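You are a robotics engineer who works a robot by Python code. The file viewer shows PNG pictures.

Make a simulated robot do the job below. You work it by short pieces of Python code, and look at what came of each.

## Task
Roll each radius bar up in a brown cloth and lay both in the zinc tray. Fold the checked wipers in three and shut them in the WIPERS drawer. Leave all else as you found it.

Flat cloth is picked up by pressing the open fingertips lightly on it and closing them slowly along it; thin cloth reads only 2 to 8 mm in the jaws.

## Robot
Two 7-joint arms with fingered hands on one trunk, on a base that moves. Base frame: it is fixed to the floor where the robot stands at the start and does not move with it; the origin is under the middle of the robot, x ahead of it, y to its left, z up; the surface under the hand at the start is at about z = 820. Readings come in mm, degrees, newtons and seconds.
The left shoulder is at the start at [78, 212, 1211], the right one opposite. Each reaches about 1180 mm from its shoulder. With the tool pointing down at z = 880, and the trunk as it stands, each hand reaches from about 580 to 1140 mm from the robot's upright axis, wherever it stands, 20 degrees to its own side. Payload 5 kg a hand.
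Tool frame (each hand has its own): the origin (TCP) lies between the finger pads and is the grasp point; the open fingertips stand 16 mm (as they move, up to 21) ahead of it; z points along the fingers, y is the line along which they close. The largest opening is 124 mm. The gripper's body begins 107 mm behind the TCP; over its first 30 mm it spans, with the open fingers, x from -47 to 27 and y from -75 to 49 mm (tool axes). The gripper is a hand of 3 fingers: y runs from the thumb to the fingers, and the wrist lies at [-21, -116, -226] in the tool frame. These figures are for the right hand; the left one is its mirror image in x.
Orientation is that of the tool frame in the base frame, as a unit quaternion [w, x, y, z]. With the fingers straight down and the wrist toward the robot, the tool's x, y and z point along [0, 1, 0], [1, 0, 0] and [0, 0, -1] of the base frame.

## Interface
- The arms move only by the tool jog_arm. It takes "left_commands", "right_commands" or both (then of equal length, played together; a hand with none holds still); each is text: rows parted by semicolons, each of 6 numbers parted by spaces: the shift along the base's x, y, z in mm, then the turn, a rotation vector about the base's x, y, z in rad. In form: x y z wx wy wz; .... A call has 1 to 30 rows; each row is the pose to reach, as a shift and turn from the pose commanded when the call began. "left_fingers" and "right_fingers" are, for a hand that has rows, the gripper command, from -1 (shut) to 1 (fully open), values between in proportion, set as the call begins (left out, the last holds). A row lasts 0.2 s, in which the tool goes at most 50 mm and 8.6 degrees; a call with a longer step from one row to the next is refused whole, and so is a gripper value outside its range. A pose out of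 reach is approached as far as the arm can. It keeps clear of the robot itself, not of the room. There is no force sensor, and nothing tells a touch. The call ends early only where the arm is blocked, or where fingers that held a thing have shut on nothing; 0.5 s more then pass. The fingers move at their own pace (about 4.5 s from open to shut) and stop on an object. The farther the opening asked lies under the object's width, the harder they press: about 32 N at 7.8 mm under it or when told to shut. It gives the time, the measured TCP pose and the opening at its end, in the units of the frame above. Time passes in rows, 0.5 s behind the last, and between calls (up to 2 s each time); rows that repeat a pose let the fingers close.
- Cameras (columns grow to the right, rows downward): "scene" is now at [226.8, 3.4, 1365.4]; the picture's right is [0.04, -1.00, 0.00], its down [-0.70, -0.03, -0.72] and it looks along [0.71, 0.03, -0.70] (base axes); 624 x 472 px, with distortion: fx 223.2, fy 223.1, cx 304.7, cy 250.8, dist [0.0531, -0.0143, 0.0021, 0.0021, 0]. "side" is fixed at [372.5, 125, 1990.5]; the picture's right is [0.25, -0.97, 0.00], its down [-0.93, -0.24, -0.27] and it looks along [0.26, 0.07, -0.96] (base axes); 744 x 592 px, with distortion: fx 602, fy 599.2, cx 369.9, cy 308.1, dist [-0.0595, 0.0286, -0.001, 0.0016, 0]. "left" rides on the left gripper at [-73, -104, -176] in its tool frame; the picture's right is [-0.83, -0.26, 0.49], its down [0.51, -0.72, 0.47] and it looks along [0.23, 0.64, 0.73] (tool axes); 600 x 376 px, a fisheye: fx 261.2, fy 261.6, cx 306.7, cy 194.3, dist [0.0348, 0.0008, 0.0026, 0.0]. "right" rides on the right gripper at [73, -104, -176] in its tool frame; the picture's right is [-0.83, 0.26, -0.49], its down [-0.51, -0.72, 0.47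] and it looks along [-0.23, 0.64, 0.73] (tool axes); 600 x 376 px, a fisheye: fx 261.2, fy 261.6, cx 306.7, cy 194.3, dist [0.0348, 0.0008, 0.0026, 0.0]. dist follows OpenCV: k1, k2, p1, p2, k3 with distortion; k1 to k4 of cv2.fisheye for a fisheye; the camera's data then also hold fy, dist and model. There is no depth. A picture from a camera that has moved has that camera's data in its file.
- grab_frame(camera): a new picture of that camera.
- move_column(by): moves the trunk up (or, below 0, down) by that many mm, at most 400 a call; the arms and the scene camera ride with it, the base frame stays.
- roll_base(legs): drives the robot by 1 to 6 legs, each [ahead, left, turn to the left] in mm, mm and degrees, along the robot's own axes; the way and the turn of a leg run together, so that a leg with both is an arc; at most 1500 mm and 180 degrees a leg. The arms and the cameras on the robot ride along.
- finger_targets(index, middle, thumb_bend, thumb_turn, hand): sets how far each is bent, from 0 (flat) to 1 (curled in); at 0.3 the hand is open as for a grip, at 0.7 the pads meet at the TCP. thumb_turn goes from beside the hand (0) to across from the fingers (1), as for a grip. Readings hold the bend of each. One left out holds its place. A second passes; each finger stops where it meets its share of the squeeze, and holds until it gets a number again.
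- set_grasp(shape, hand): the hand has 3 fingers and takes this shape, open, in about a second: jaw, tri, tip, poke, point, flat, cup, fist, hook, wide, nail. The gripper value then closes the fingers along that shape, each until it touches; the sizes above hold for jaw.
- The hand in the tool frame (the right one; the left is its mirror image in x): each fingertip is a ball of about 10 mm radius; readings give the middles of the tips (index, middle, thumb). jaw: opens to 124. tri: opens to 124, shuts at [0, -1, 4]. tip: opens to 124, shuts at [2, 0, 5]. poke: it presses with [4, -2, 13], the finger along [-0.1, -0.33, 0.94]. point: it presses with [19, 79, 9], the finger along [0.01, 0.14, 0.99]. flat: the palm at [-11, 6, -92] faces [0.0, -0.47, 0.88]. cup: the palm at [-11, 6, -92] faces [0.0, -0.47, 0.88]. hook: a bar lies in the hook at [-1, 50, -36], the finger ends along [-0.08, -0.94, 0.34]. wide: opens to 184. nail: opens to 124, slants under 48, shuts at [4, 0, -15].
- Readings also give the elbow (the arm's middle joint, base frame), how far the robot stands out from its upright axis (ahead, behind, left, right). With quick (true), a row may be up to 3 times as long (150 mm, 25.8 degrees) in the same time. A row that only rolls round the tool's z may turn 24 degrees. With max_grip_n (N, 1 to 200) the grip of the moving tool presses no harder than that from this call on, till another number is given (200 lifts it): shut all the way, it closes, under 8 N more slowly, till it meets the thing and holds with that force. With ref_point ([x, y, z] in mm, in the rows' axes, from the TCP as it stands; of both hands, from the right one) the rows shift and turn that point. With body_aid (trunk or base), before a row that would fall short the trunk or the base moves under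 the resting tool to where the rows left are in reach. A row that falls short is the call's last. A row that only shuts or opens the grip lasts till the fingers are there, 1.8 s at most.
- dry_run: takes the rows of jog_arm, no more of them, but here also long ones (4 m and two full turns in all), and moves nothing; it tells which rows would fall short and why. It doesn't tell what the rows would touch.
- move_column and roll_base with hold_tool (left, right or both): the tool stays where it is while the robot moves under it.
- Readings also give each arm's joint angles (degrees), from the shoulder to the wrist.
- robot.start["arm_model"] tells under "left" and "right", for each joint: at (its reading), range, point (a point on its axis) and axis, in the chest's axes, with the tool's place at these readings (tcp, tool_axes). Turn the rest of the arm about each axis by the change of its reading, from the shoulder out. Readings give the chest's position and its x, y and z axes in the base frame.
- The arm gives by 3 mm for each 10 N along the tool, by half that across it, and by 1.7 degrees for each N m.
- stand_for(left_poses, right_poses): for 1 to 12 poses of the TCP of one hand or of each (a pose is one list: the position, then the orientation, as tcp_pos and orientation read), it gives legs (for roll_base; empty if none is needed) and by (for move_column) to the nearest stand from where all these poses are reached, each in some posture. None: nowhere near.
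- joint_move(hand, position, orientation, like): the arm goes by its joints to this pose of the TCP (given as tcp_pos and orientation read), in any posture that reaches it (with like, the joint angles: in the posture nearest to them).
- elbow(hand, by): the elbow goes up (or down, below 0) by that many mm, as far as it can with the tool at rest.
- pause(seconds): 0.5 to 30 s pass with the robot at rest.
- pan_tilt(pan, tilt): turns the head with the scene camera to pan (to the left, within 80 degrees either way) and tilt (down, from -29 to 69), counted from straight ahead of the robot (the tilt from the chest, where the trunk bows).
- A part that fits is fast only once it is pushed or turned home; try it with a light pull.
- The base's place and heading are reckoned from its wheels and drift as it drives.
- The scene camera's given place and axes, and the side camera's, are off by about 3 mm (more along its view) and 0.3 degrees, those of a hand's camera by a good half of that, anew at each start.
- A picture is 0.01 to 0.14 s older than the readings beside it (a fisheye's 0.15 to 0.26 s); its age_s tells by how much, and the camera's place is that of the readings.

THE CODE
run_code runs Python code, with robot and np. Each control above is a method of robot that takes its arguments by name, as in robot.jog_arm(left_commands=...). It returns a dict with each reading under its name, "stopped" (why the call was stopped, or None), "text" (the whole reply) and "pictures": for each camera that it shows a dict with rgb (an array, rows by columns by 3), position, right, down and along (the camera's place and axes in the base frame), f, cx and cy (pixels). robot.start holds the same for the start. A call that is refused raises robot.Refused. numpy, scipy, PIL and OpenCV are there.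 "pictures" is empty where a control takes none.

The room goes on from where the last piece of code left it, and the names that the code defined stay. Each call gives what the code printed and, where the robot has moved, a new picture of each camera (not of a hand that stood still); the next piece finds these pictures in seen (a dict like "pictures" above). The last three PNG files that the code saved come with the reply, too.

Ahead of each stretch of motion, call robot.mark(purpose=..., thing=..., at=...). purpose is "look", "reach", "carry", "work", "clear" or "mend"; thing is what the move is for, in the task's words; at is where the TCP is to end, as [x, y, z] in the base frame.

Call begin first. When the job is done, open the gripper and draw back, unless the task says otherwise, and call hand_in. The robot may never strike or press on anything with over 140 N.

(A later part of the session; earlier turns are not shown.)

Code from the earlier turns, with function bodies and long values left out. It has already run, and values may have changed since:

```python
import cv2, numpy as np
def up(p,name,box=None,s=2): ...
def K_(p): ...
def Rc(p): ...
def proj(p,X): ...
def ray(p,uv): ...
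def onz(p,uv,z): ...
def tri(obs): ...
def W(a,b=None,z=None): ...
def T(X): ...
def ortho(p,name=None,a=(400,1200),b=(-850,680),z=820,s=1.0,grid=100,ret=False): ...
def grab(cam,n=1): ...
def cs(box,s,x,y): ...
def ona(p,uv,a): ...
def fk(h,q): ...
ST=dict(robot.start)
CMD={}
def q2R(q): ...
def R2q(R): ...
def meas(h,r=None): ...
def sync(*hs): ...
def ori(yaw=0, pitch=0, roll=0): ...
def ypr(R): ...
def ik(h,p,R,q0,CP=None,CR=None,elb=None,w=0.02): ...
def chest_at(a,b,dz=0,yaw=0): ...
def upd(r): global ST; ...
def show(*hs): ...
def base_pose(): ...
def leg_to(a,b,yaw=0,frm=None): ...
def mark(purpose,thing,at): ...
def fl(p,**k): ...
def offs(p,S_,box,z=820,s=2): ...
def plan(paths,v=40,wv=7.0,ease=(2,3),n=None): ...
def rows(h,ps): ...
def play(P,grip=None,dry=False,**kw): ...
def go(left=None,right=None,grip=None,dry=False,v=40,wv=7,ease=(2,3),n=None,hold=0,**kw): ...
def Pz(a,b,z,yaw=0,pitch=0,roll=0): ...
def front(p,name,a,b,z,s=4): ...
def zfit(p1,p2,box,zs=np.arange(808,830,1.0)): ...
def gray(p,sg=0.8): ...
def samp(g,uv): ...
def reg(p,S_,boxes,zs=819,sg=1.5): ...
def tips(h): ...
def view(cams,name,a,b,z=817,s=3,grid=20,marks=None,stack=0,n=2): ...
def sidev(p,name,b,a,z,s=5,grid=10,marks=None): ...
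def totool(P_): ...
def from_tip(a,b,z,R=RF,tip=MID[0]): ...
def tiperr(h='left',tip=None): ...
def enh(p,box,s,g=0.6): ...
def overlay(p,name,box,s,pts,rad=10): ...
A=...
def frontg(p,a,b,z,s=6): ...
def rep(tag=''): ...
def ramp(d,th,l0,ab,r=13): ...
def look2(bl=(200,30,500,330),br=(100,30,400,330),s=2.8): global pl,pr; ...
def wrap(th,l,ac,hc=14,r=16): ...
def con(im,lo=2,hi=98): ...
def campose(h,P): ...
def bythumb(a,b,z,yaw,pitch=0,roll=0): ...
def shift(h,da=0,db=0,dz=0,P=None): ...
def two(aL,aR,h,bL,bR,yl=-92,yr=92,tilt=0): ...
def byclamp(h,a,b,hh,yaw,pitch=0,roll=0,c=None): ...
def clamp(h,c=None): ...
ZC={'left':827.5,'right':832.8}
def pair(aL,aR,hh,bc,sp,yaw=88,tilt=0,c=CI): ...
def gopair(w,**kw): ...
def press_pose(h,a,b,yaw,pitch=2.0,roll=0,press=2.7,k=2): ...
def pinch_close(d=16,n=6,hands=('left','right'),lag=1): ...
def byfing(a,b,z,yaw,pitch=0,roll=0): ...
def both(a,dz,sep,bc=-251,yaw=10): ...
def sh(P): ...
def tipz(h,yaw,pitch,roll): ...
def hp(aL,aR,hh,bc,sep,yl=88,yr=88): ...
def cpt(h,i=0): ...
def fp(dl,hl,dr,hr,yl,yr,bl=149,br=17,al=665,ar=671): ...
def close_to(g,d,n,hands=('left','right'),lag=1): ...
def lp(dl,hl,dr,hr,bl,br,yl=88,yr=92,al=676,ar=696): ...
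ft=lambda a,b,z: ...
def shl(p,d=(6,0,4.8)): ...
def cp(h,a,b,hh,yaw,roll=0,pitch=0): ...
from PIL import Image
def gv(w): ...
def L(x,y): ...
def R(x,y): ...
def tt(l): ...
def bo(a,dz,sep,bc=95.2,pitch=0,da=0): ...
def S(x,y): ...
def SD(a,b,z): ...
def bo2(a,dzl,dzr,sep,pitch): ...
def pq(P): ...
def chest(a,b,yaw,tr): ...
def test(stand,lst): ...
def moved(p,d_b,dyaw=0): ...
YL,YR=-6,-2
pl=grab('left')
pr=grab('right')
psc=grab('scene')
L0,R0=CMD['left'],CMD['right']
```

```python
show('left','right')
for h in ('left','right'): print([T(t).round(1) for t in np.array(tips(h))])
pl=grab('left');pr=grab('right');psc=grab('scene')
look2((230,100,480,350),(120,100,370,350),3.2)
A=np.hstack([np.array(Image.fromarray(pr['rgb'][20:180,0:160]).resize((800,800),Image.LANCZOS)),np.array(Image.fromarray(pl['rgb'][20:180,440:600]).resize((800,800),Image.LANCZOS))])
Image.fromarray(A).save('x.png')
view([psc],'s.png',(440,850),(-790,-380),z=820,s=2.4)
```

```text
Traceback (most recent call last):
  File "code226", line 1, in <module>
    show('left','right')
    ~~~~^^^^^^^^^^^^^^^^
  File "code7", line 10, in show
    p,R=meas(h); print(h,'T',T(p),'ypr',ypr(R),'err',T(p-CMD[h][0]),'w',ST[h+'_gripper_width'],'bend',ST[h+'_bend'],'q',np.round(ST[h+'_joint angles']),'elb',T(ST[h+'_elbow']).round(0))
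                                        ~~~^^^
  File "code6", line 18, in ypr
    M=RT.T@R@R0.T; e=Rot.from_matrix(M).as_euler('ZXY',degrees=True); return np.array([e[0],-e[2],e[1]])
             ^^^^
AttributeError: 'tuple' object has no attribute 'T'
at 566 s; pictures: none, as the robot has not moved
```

```python
R0=np.array([[0,1,0],[1,0,0],[0,0,-1.]])
import types,builtins,dis
used={}
for k,v in list(globals().items()):
    if isinstance(v,types.FunctionType):
        def gl(c):
            s={i.argval for i in dis.get_instructions(c) if i.opname=='LOAD_GLOBAL'}
            for cc in c.co_consts:
                if isinstance(cc,types.CodeType): s|=gl(cc)
            return s
        for n_ in gl(v.__code__):
            if not hasattr(builtins,n_) and not isinstance(globals().get(n_),(types.FunctionType,types.ModuleType)): used.setdefault(n_,[]).append(k)
for k,v in used.items(): print(k,type(globals().get(k)).__name__,v[:6])
show('left','right')
for h in ('left','right'): print([T(t).round(1) for t in np.array(tips(h))])
pl=grab('left');pr=grab('right');psc=grab('scene')
look2((230,100,480,350),(120,100,370,350),3.2)
def cross(name='x.png',bl=(440,20,600,180),br=(0,20,160,180),s=5):
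    f=lambda p,b: np.array(Image.fromarray(p['rgb'][b[1]:b[3],b[0]:b[2]]).resize((int((b[2]-b[0])*s),int((b[3]-b[1])*s)),Image.LANCZOS))
    Image.fromarray(np.hstack([f(pr,br),f(pl,bl)])).save(name)
cross()
view([psc],'s.png',(440,850),(-790,-380),z=820,s=2.4)
```

```text
RT ndarray ['W', 'T', 'ori', 'ypr', 'chest_at']
robot Robot ['grab', 'chest_at', 'mark', 'play']
U ndarray ['ona']
AM dict ['fk', 'ik']
Rot type ['fk', 'q2R', 'R2q', 'ori', 'ypr', 'ik']
MapWrapper NoneType ['least_squares']
ST dict ['meas', 'ik', 'upd', 'show', 'base_pose', 'tips']
CMD dict ['sync', 'show', 'plan', 'rows', 'play', 'tiperr']
R0 ndarray ['ori', 'ypr']
PchipInterpolator type ['plan']
LAST dict ['play']
p_ ndarray ['totool']
R_ tuple ['totool']
MID ndarray ['tiperr']
Z ndarray ['overlay']
MIDR ndarray ['ft']
RFR ndarray ['ft']
pl dict ['look2', 'campose']
pr dict ['look2', 'campose']
TH_ ndarray ['bythumb']
ZT dict ['byclamp']
CL dict ['byclamp', 'clamp']
ZC dict ['press_pose']
FG ndarray ['byfing']
da float64 ['sh']
db float64 ['sh']
CC dict ['fp', 'lp']
c0 ndarray ['cp']
ps dict ['SD']
BC float ['bo2']
Ro type ['pq', 'chest', 'moved']
left T [ 705.9 -471.6  831.2] ypr [-6.   1.1 -0.1] err [0. 0. 0.] w 15.4 bend [0.66, 0.66, 0.65, 1.0] q [ 72.  31. -76.  86.  30. -61.  61.] elb [ 320.  -90. 1118.]
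right T [ 691.  -708.4  837.7] ypr [-1.7  1.3  0. ] err [0. 0. 0.] w 15.0 bend [0.65, 0.65, 0.65, 1.0] q [ 53.  30. -44.  88.  23. -67.  37.] elb [ 185. -943. 1021.]
[array([ 721.8, -481.4,  826.3]), array([ 724.5, -457.9,  827.6]), array([ 688.2, -470.1,  826.4])]
[array([ 708. , -700.9,  833. ]), array([ 708.4, -724.3,  832.7]), array([ 669.7, -709.6,  832.2])]
at 566 s; pictures: h.png, x.png, s.png
```

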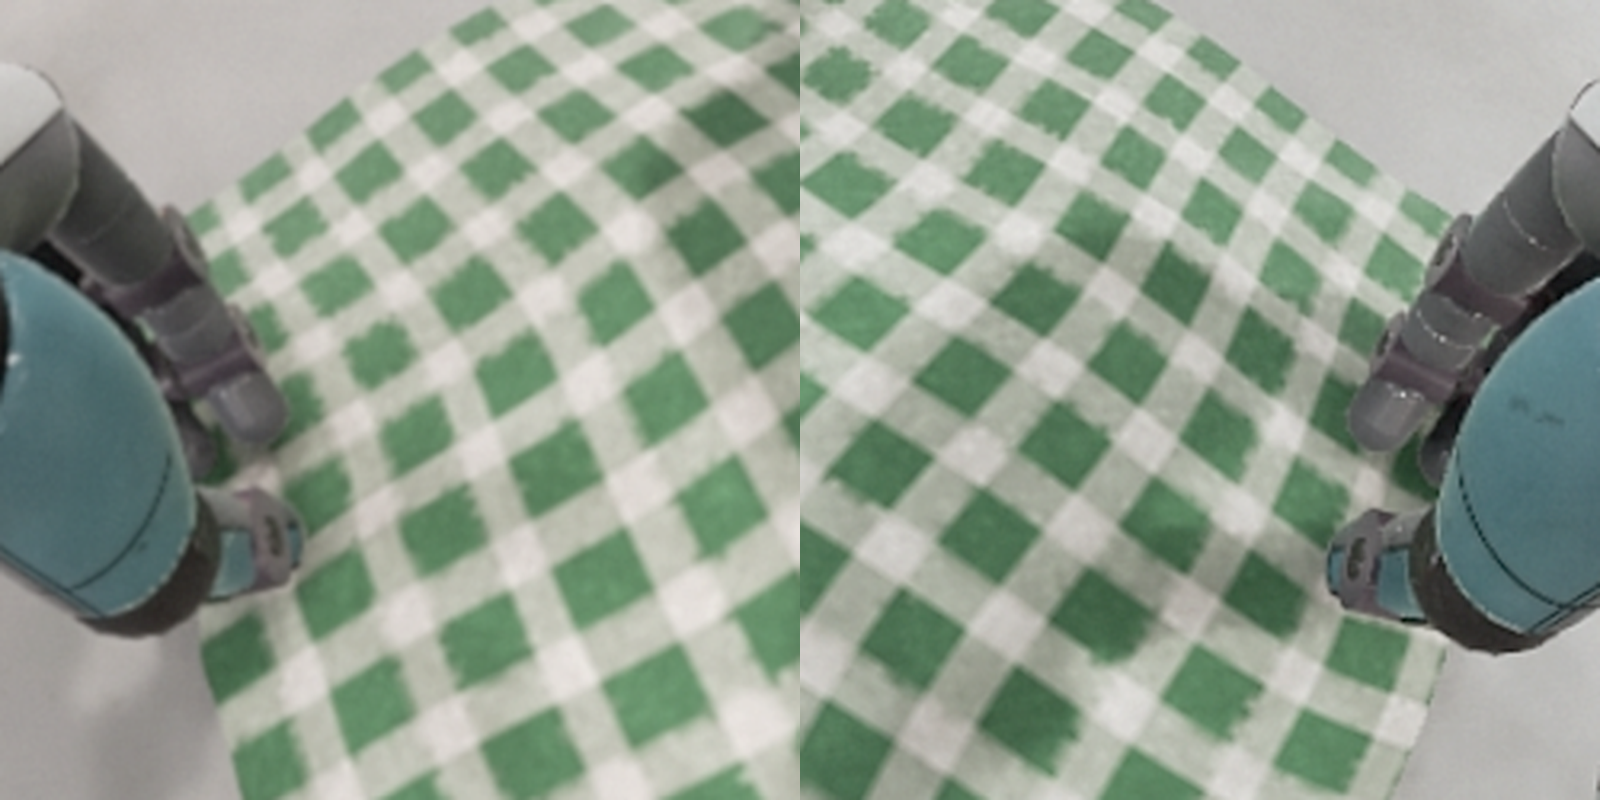

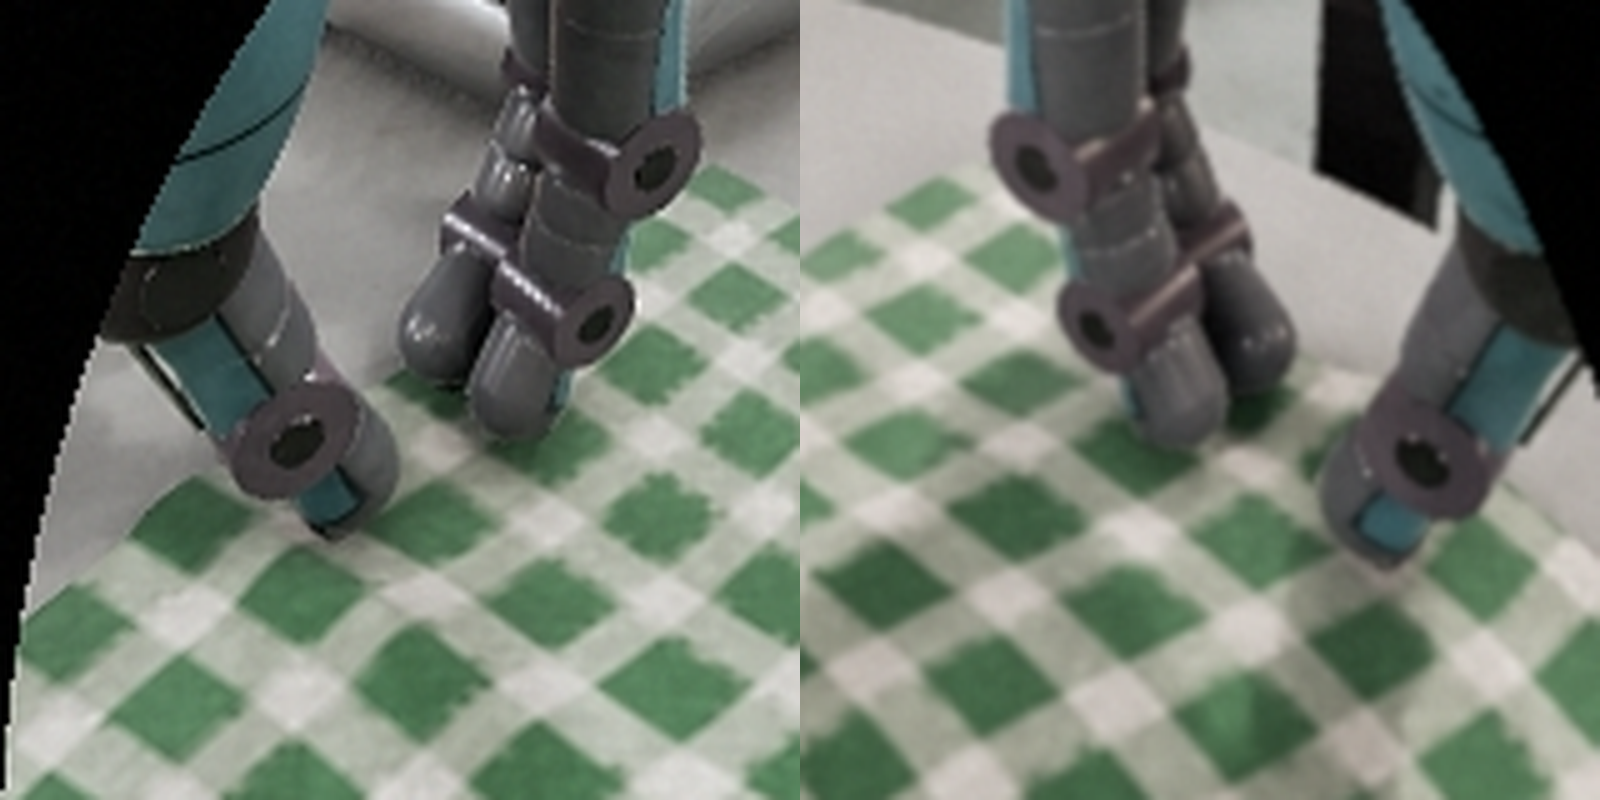

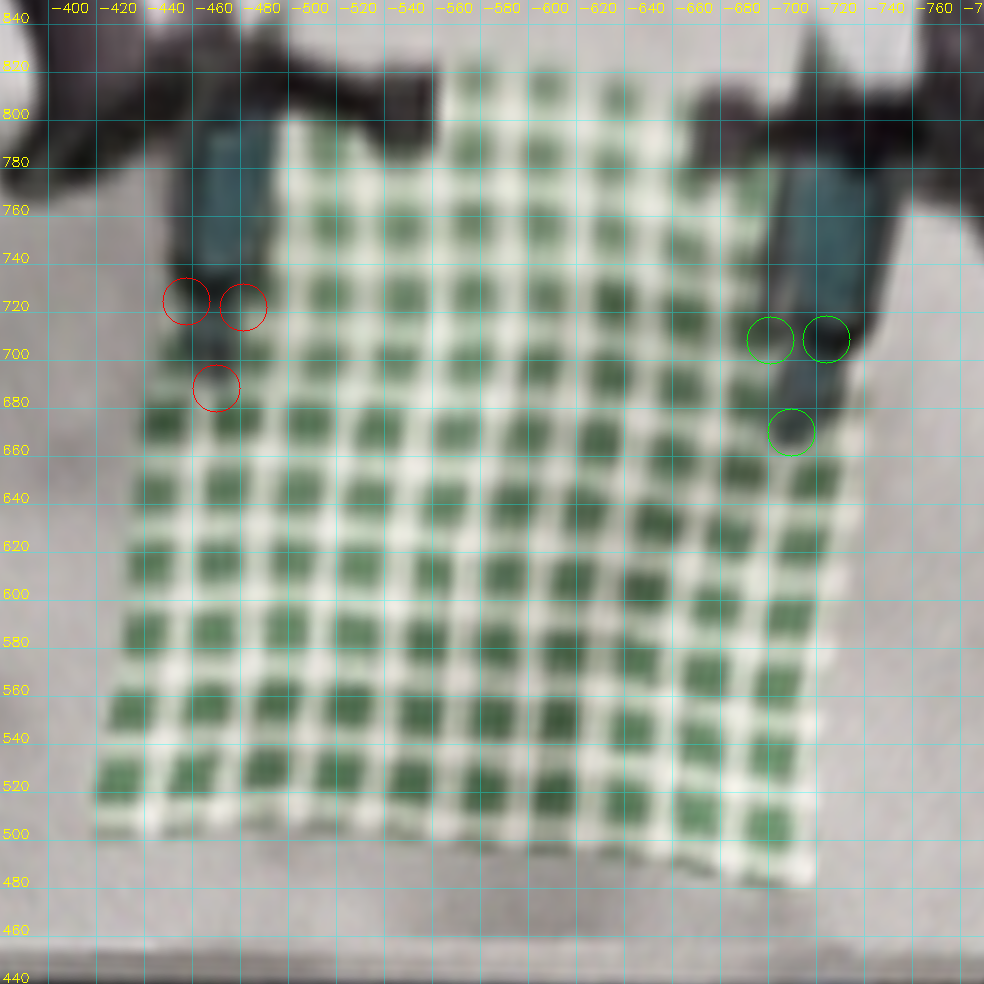

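```python
robot.mark(purpose='mend',thing='green checked wiper',at=[float(x) for x in W(712,-472,829)])
r=go(left=[Pz(711,-472,837,YL,-1,0)],right=[Pz(695,-707,842.5,YR,-1,0)],grip={'left':60,'right':60},n=3,ease=(1,1),hold=4)
print(ST['left_fingertips'],ST['right_fingertips'],ST['left_gripper_width'])
r=go(left=[Pz(711,-472,828.3,YL,-1,0)],right=[Pz(695,-707,833.4,YR,-1,0)],n=3,ease=(1,2))
show('left','right')
print(ST['left_fingertips'],ST['right_fingertips'])
for h in ('left','right'): print([T(t).round(1) for t in np.array(tips(h))])
pl=grab('left');pr=grab('right');psc=grab('scene')
cross()
```

```text
[[-7.9, 39.0, 4.9], [16.2, 40.4, 3.4], [-0.2, -40.6, 3.1]] [[8.3, 38.8, 5.5], [-15.8, 38.9, 5.1], [-0.1, -41.0, 3.5]] 60.2
left T [ 711.3 -472.5  830.4] ypr [-5.9 -0.6 -0.2] err [ 0.3 -0.5  2.1] w 60.5 bend [0.51, 0.51, 0.5, 1.0] q [ 73.  30. -76.  84.  32. -62.  59.] elb [ 325.  -99. 1120.]
right T [ 695.6 -707.1  836.6] ypr [-2.1 -0.2  0.1] err [ 0.6 -0.1  3.2] w 58.6 bend [0.51, 0.51, 0.52, 1.0] q [ 54.  29. -44.  86.  24. -68.  37.] elb [ 193. -935. 1023.]
[[-7.9, 39.0, 4.9], [16.2, 40.4, 3.4], [-0.2, -40.6, 3.1]] [[8.3, 38.8, 5.5], [-15.8, 39.2, 3.9], [-0.1, -41.0, 3.5]]
[array([ 749.3, -484.4,  825.1]), array([ 753.1, -460.6,  826.5]), array([ 670.9, -468.6,  827.7])]
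[array([ 734.6, -700.2,  831. ]), array([ 734.1, -724.3,  832.5]), array([ 654.6, -705.7,  833.3])]
at 568 s; pictures: scene, right, left, side, x.png
```

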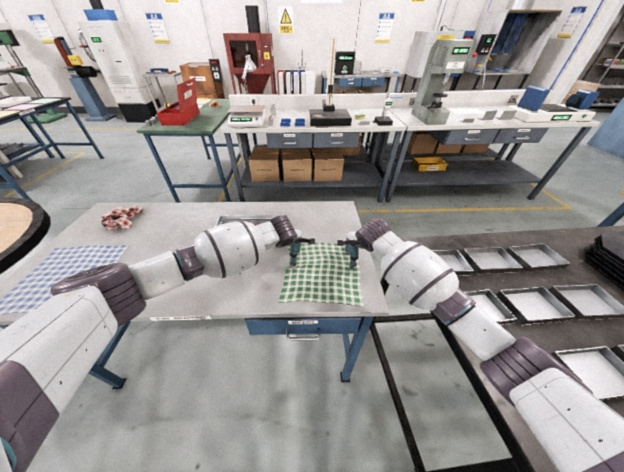

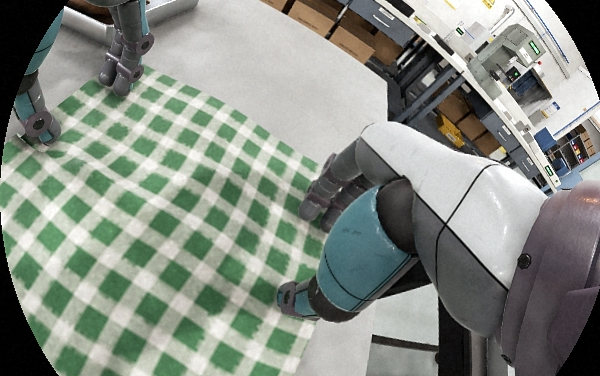

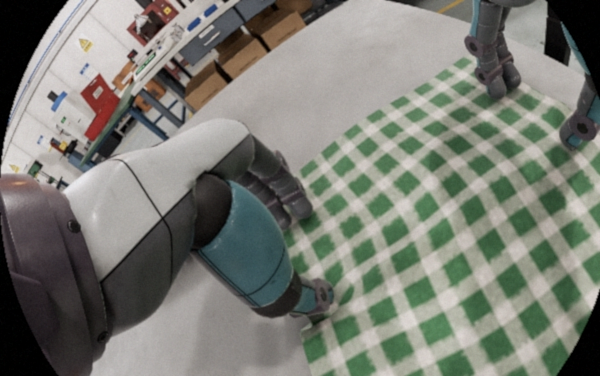

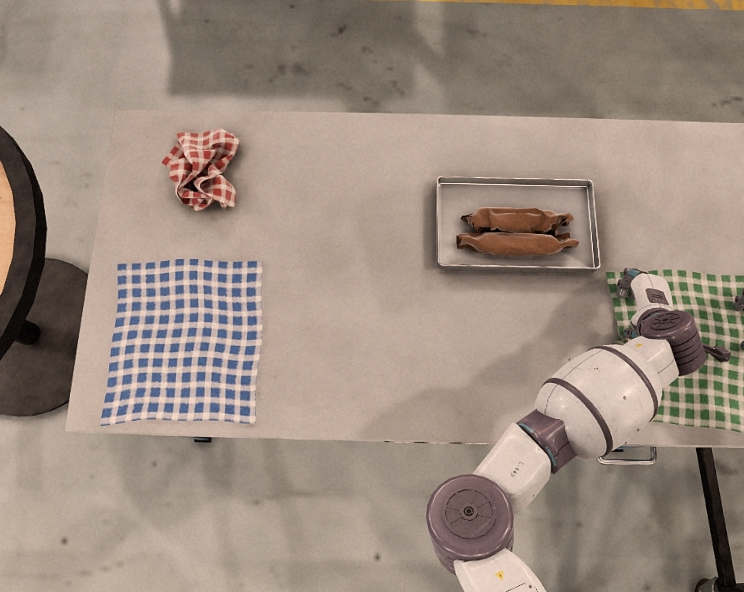

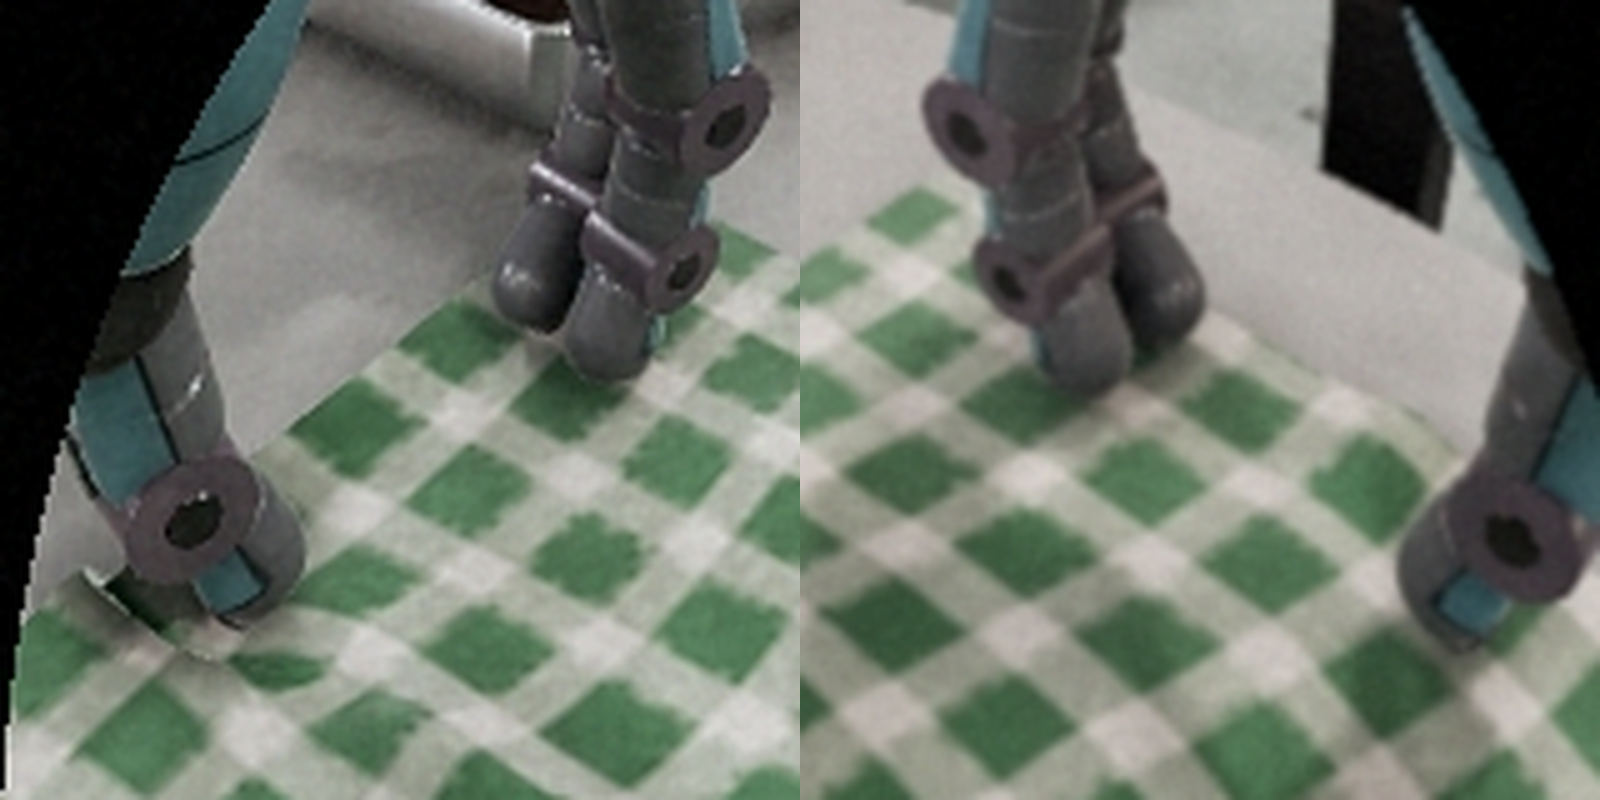

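```python
def gos(**kw):
    try: return go(**kw)
    except RuntimeError as e:
        print('!! stopped')
PL_,PR_=CMD['left'],CMD['right']
r=gos(left=[PL_],right=[PR_],grip={'left':24,'right':24},n=5,ease=(1,1))
show('left','right')
print(ST['left_fingertips'],ST['right_fingertips'])
pl=grab('left');pr=grab('right');psc=grab('scene')
cross(); look2((230,100,480,350),(120,100,370,350),3.2)
```

```text
left T [ 710.5 -472.1  829.9] ypr [-6.  -0.8 -0.3] err [-0.5 -0.1  1.6] w 16.3 bend [0.68, 0.67, 0.65, 1.0] q [ 73.  30. -76.  84.  33. -62.  58.] elb [ 325.  -99. 1120.]
right T [ 695.1 -706.6  835.9] ypr [-2.1 -0.8  0.1] err [0.1 0.4 2.5] w 10.9 bend [0.68, 0.68, 0.67, 1.0] q [ 54.  29. -44.  86.  25. -68.  36.] elb [ 194. -935. 1024.]
[[-9.2, 15.4, 3.1], [16.3, 14.8, 3.4], [0.3, -14.9, 2.5]] [[7.8, 12.9, 4.6], [-15.4, 12.8, 4.2], [0.9, -12.0, 2.0]]
at 571 s; pictures: scene, right, left, side, x.png, h.png
```

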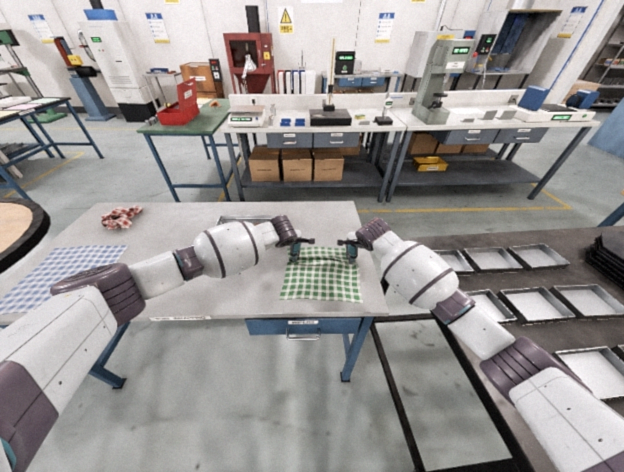

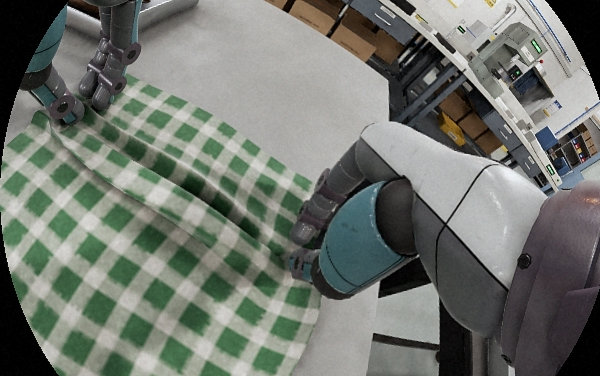

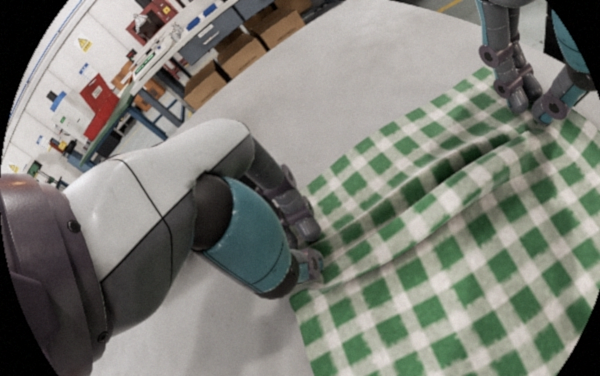

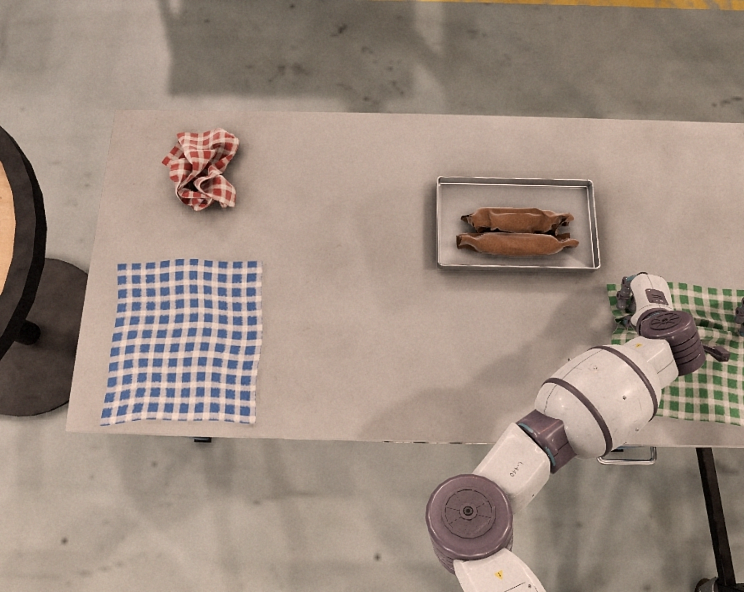

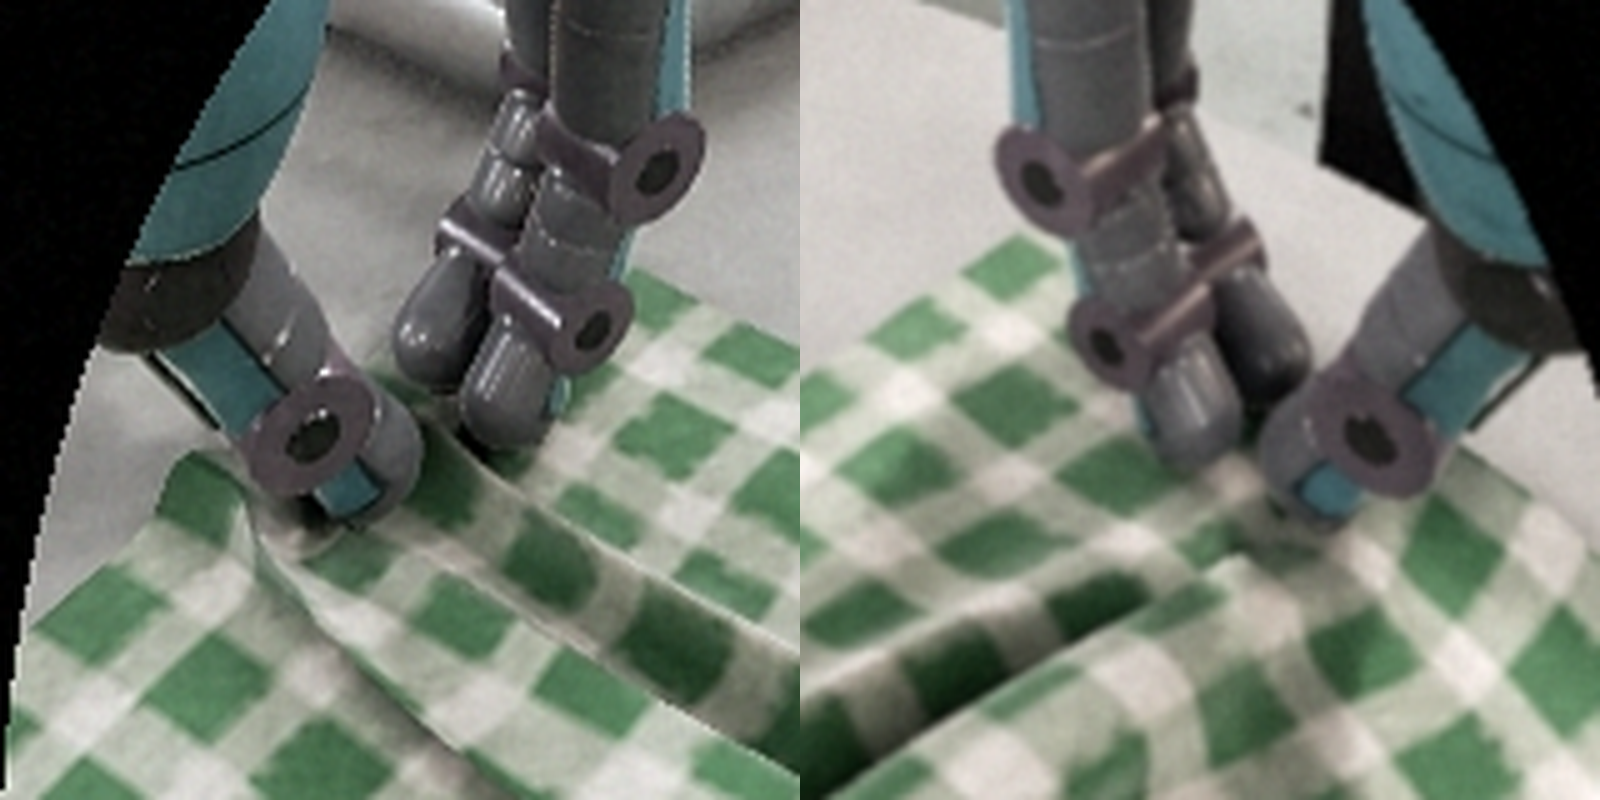

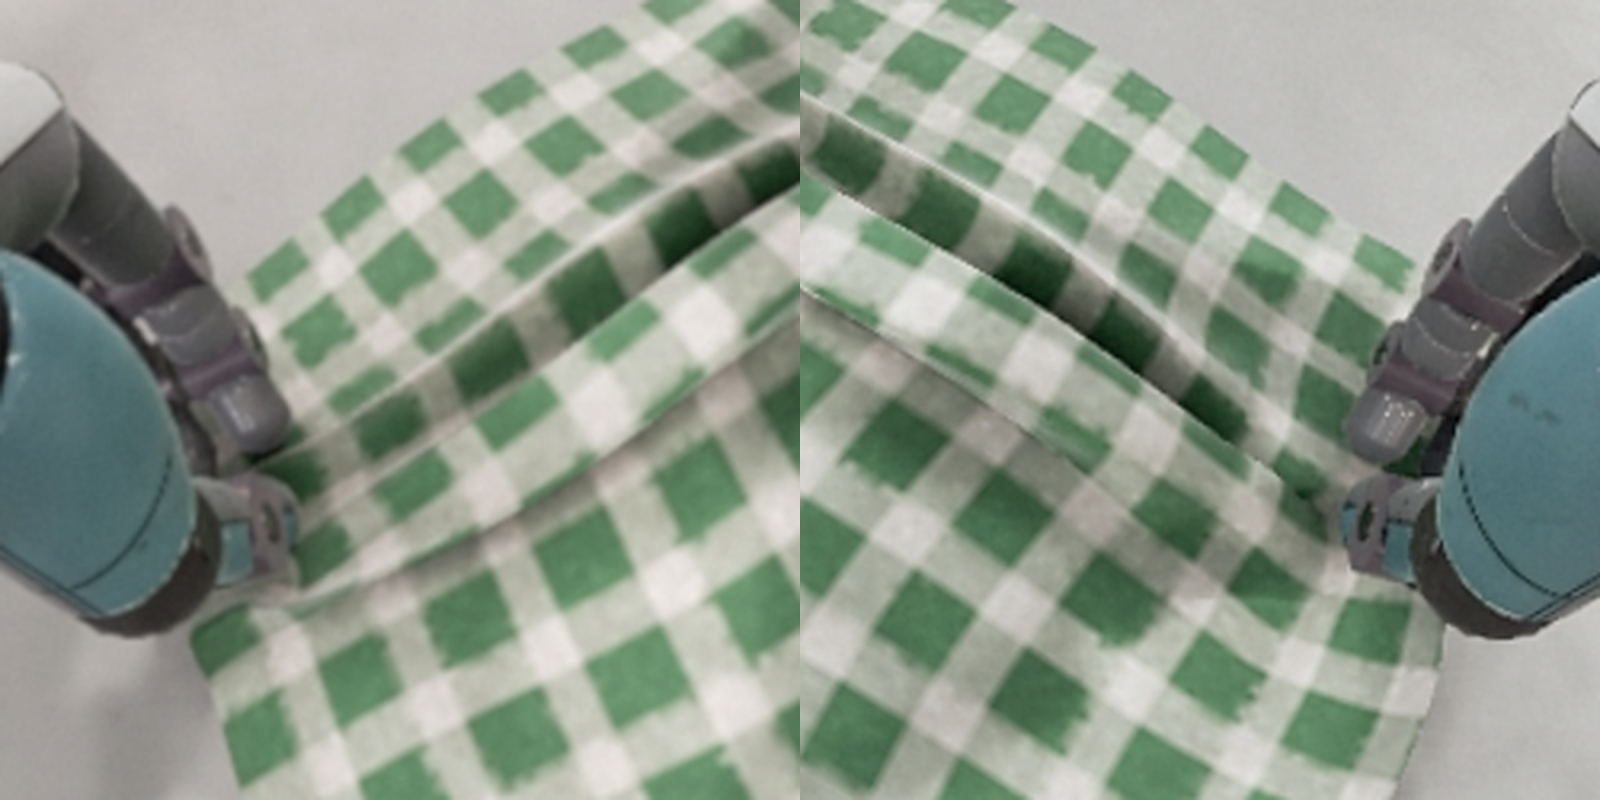

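```python
r=gos(left=[PL_],right=[PR_],grip={'left':-1,'right':-1},n=4,ease=(1,1))
show('left','right')
robot.mark(purpose='work',thing='green checked wiper',at=[float(x) for x in W(700,-471,860)])
r=gos(left=[Pz(704,-472,858,YL,0,0)],right=[Pz(688,-706,863,YR,0,0)],v=10,ease=(2,2))
show('left','right')
pl=grab('left');pr=grab('right');psc=grab('scene')
cross(); look2((230,100,480,350),(120,100,370,350),3.2)
```

```text
left T [ 710.7 -472.1  829.8] ypr [-6.  -0.8 -0.3] err [-0.3 -0.1  1.5] w 4.8 bend [0.7, 0.71, 0.69, 1.0] q [ 73.  30. -76.  84.  33. -62.  58.] elb [ 324.  -98. 1120.]
right T [ 694.6 -706.3  834.7] ypr [-2.1 -0.8  0.2] err [-0.4  0.7  1.3] w 1.6 bend [0.71, 0.72, 0.73, 1.0] q [ 54.  29. -44.  86.  25. -68.  37.] elb [ 194. -935. 1023.]
left T [ 703.6 -472.2  857.2] ypr [-6.   0.2 -0.3] err [-0.4 -0.2 -0.8] w 0.3 bend [0.71, 0.7, 0.7, 1.0] q [ 73.  32. -75.  88.  32. -64.  59.] elb [ 323.  -87. 1127.]
right T [ 687.9 -706.1  862. ] ypr [-2.1  0.3  0.2] err [-0.1 -0.1 -1. ] w 1.0 bend [0.71, 0.71, 0.73, 1.0] q [ 54.  30. -43.  90.  25. -71.  37.] elb [ 191. -944. 1026.]
at 574 s; pictures: scene, right, left, side, x.png, h.png
```

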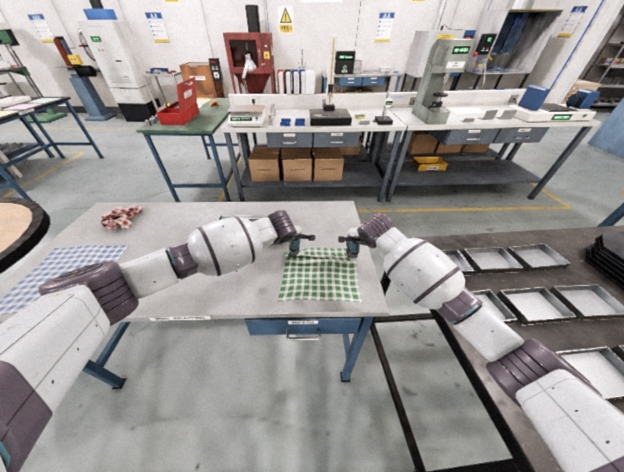

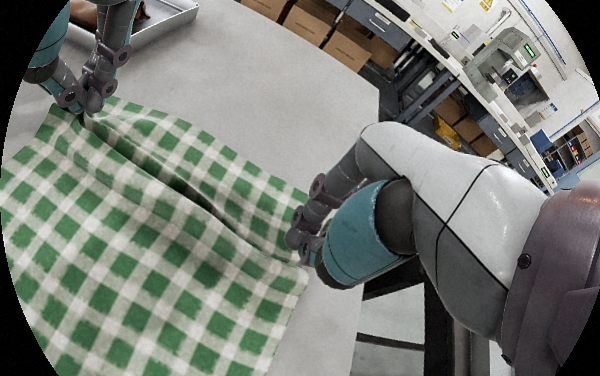

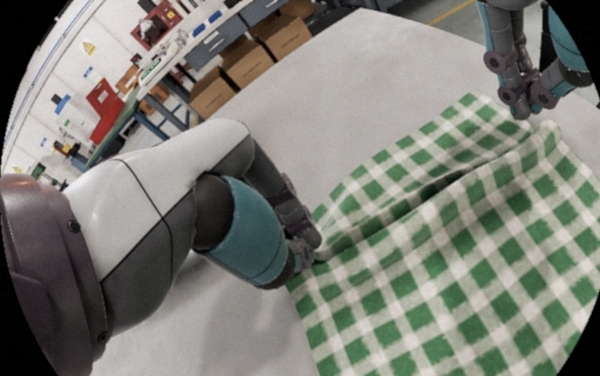

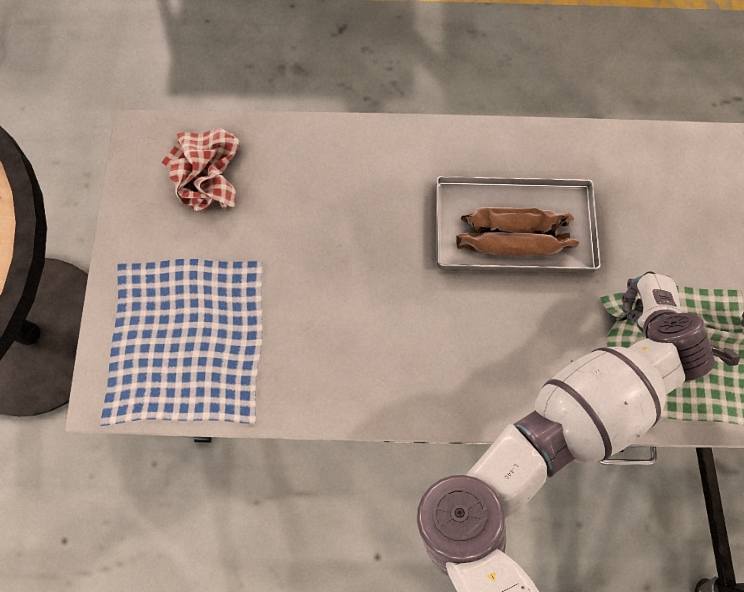

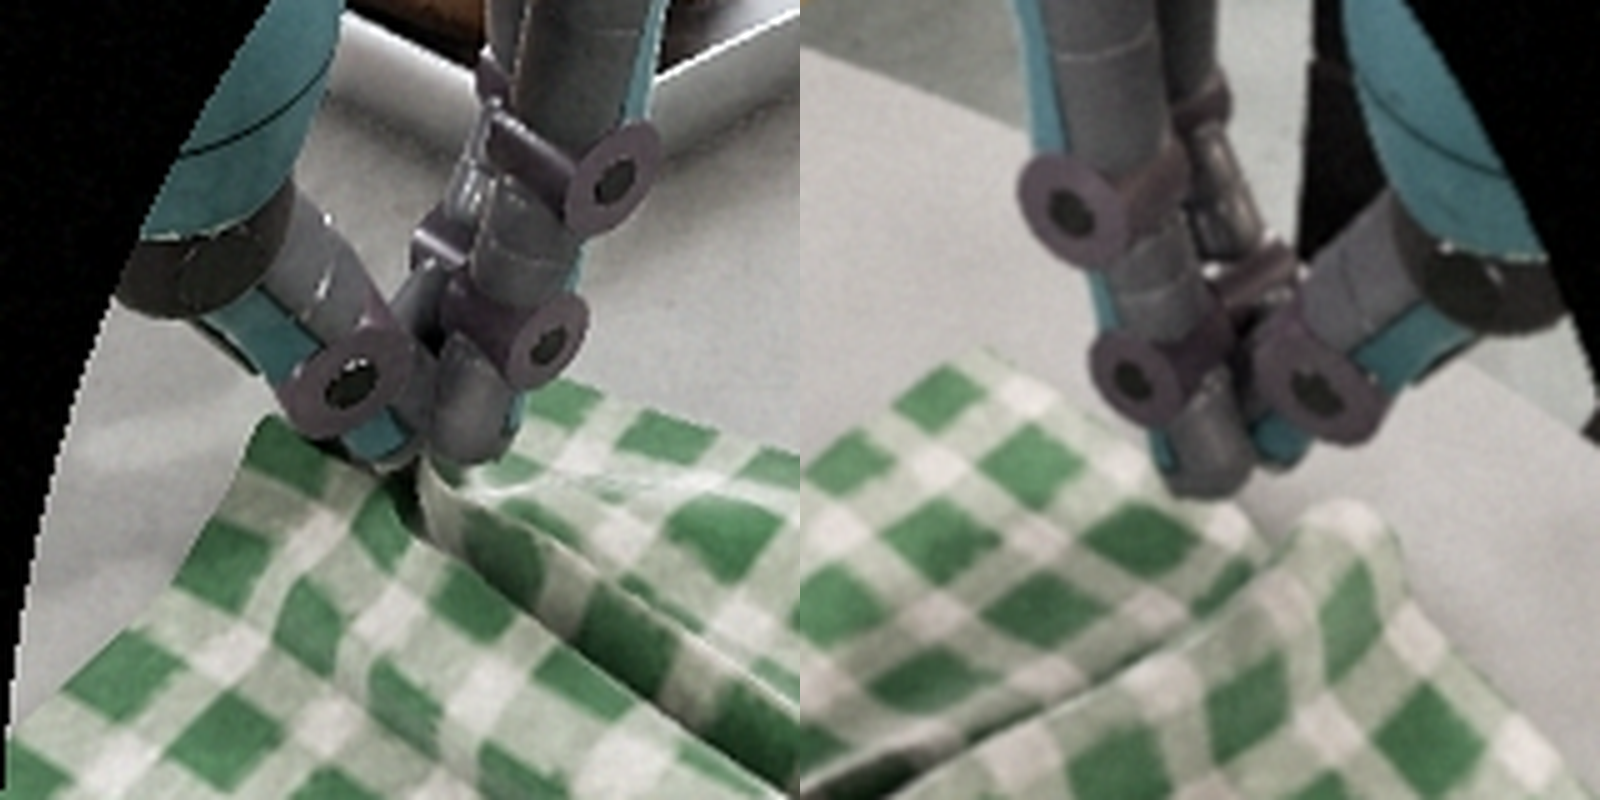

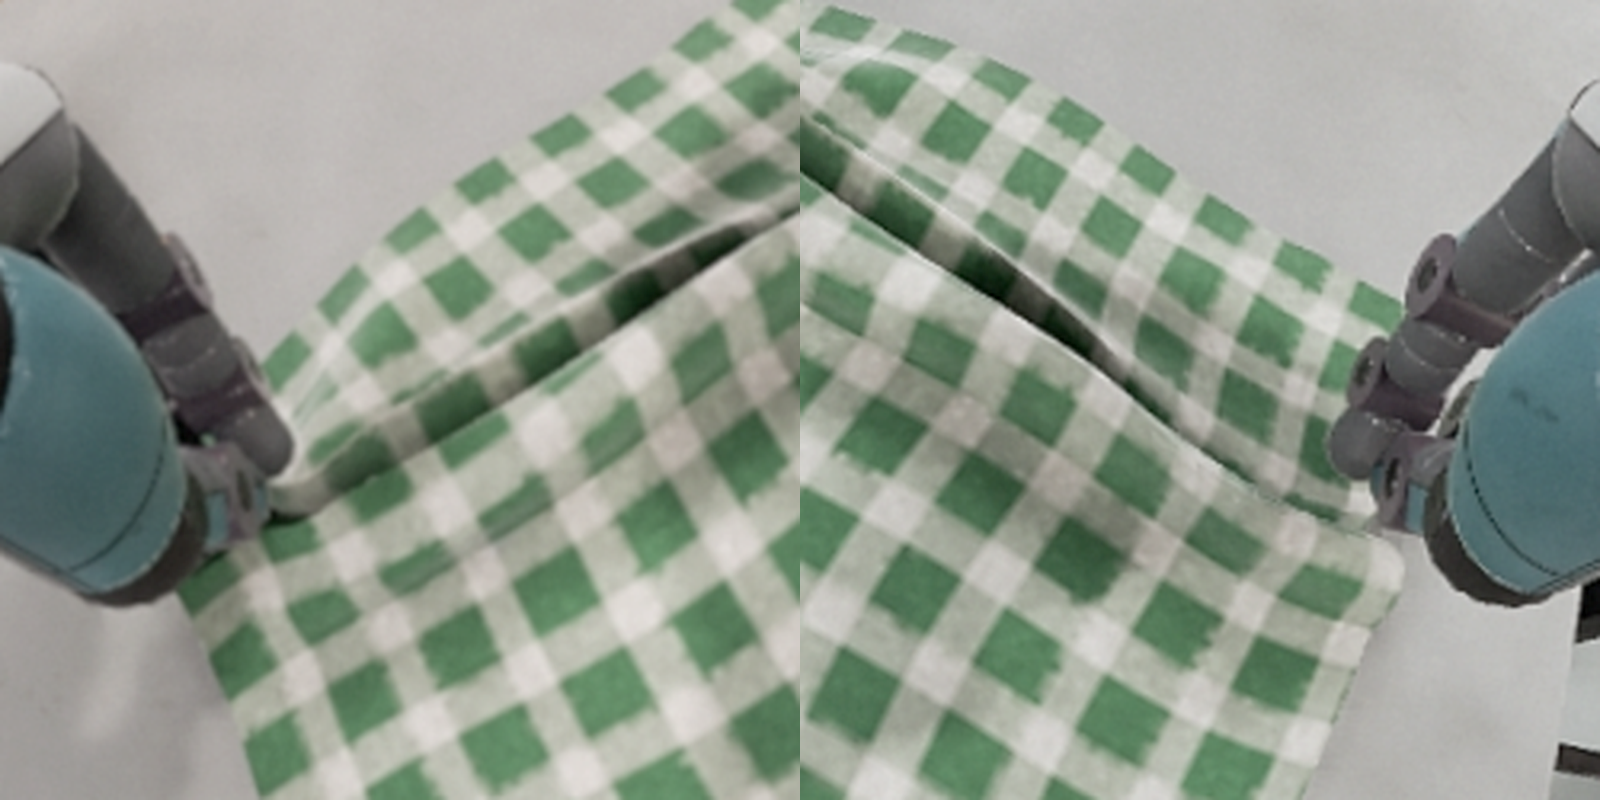

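```python
o=tri([(pl,(549,123)),(pr,(306,273))]); print(T(o[0]),o[1])
view([pr],'s1.png',(600,820),(-780,-420),z=830,s=3)
view([pl],'s2.png',(600,820),(-780,-420),z=826,s=3)
view([psc],'s.png',(440,850),(-790,-380),z=820,s=2.4)
```

```text
[ 676.1 -723.1  830. ] [array([-2.8, -4.6]), array([-2.9,  4.5])]
at 574 s; pictures: s1.png, s2.png, s.png
```

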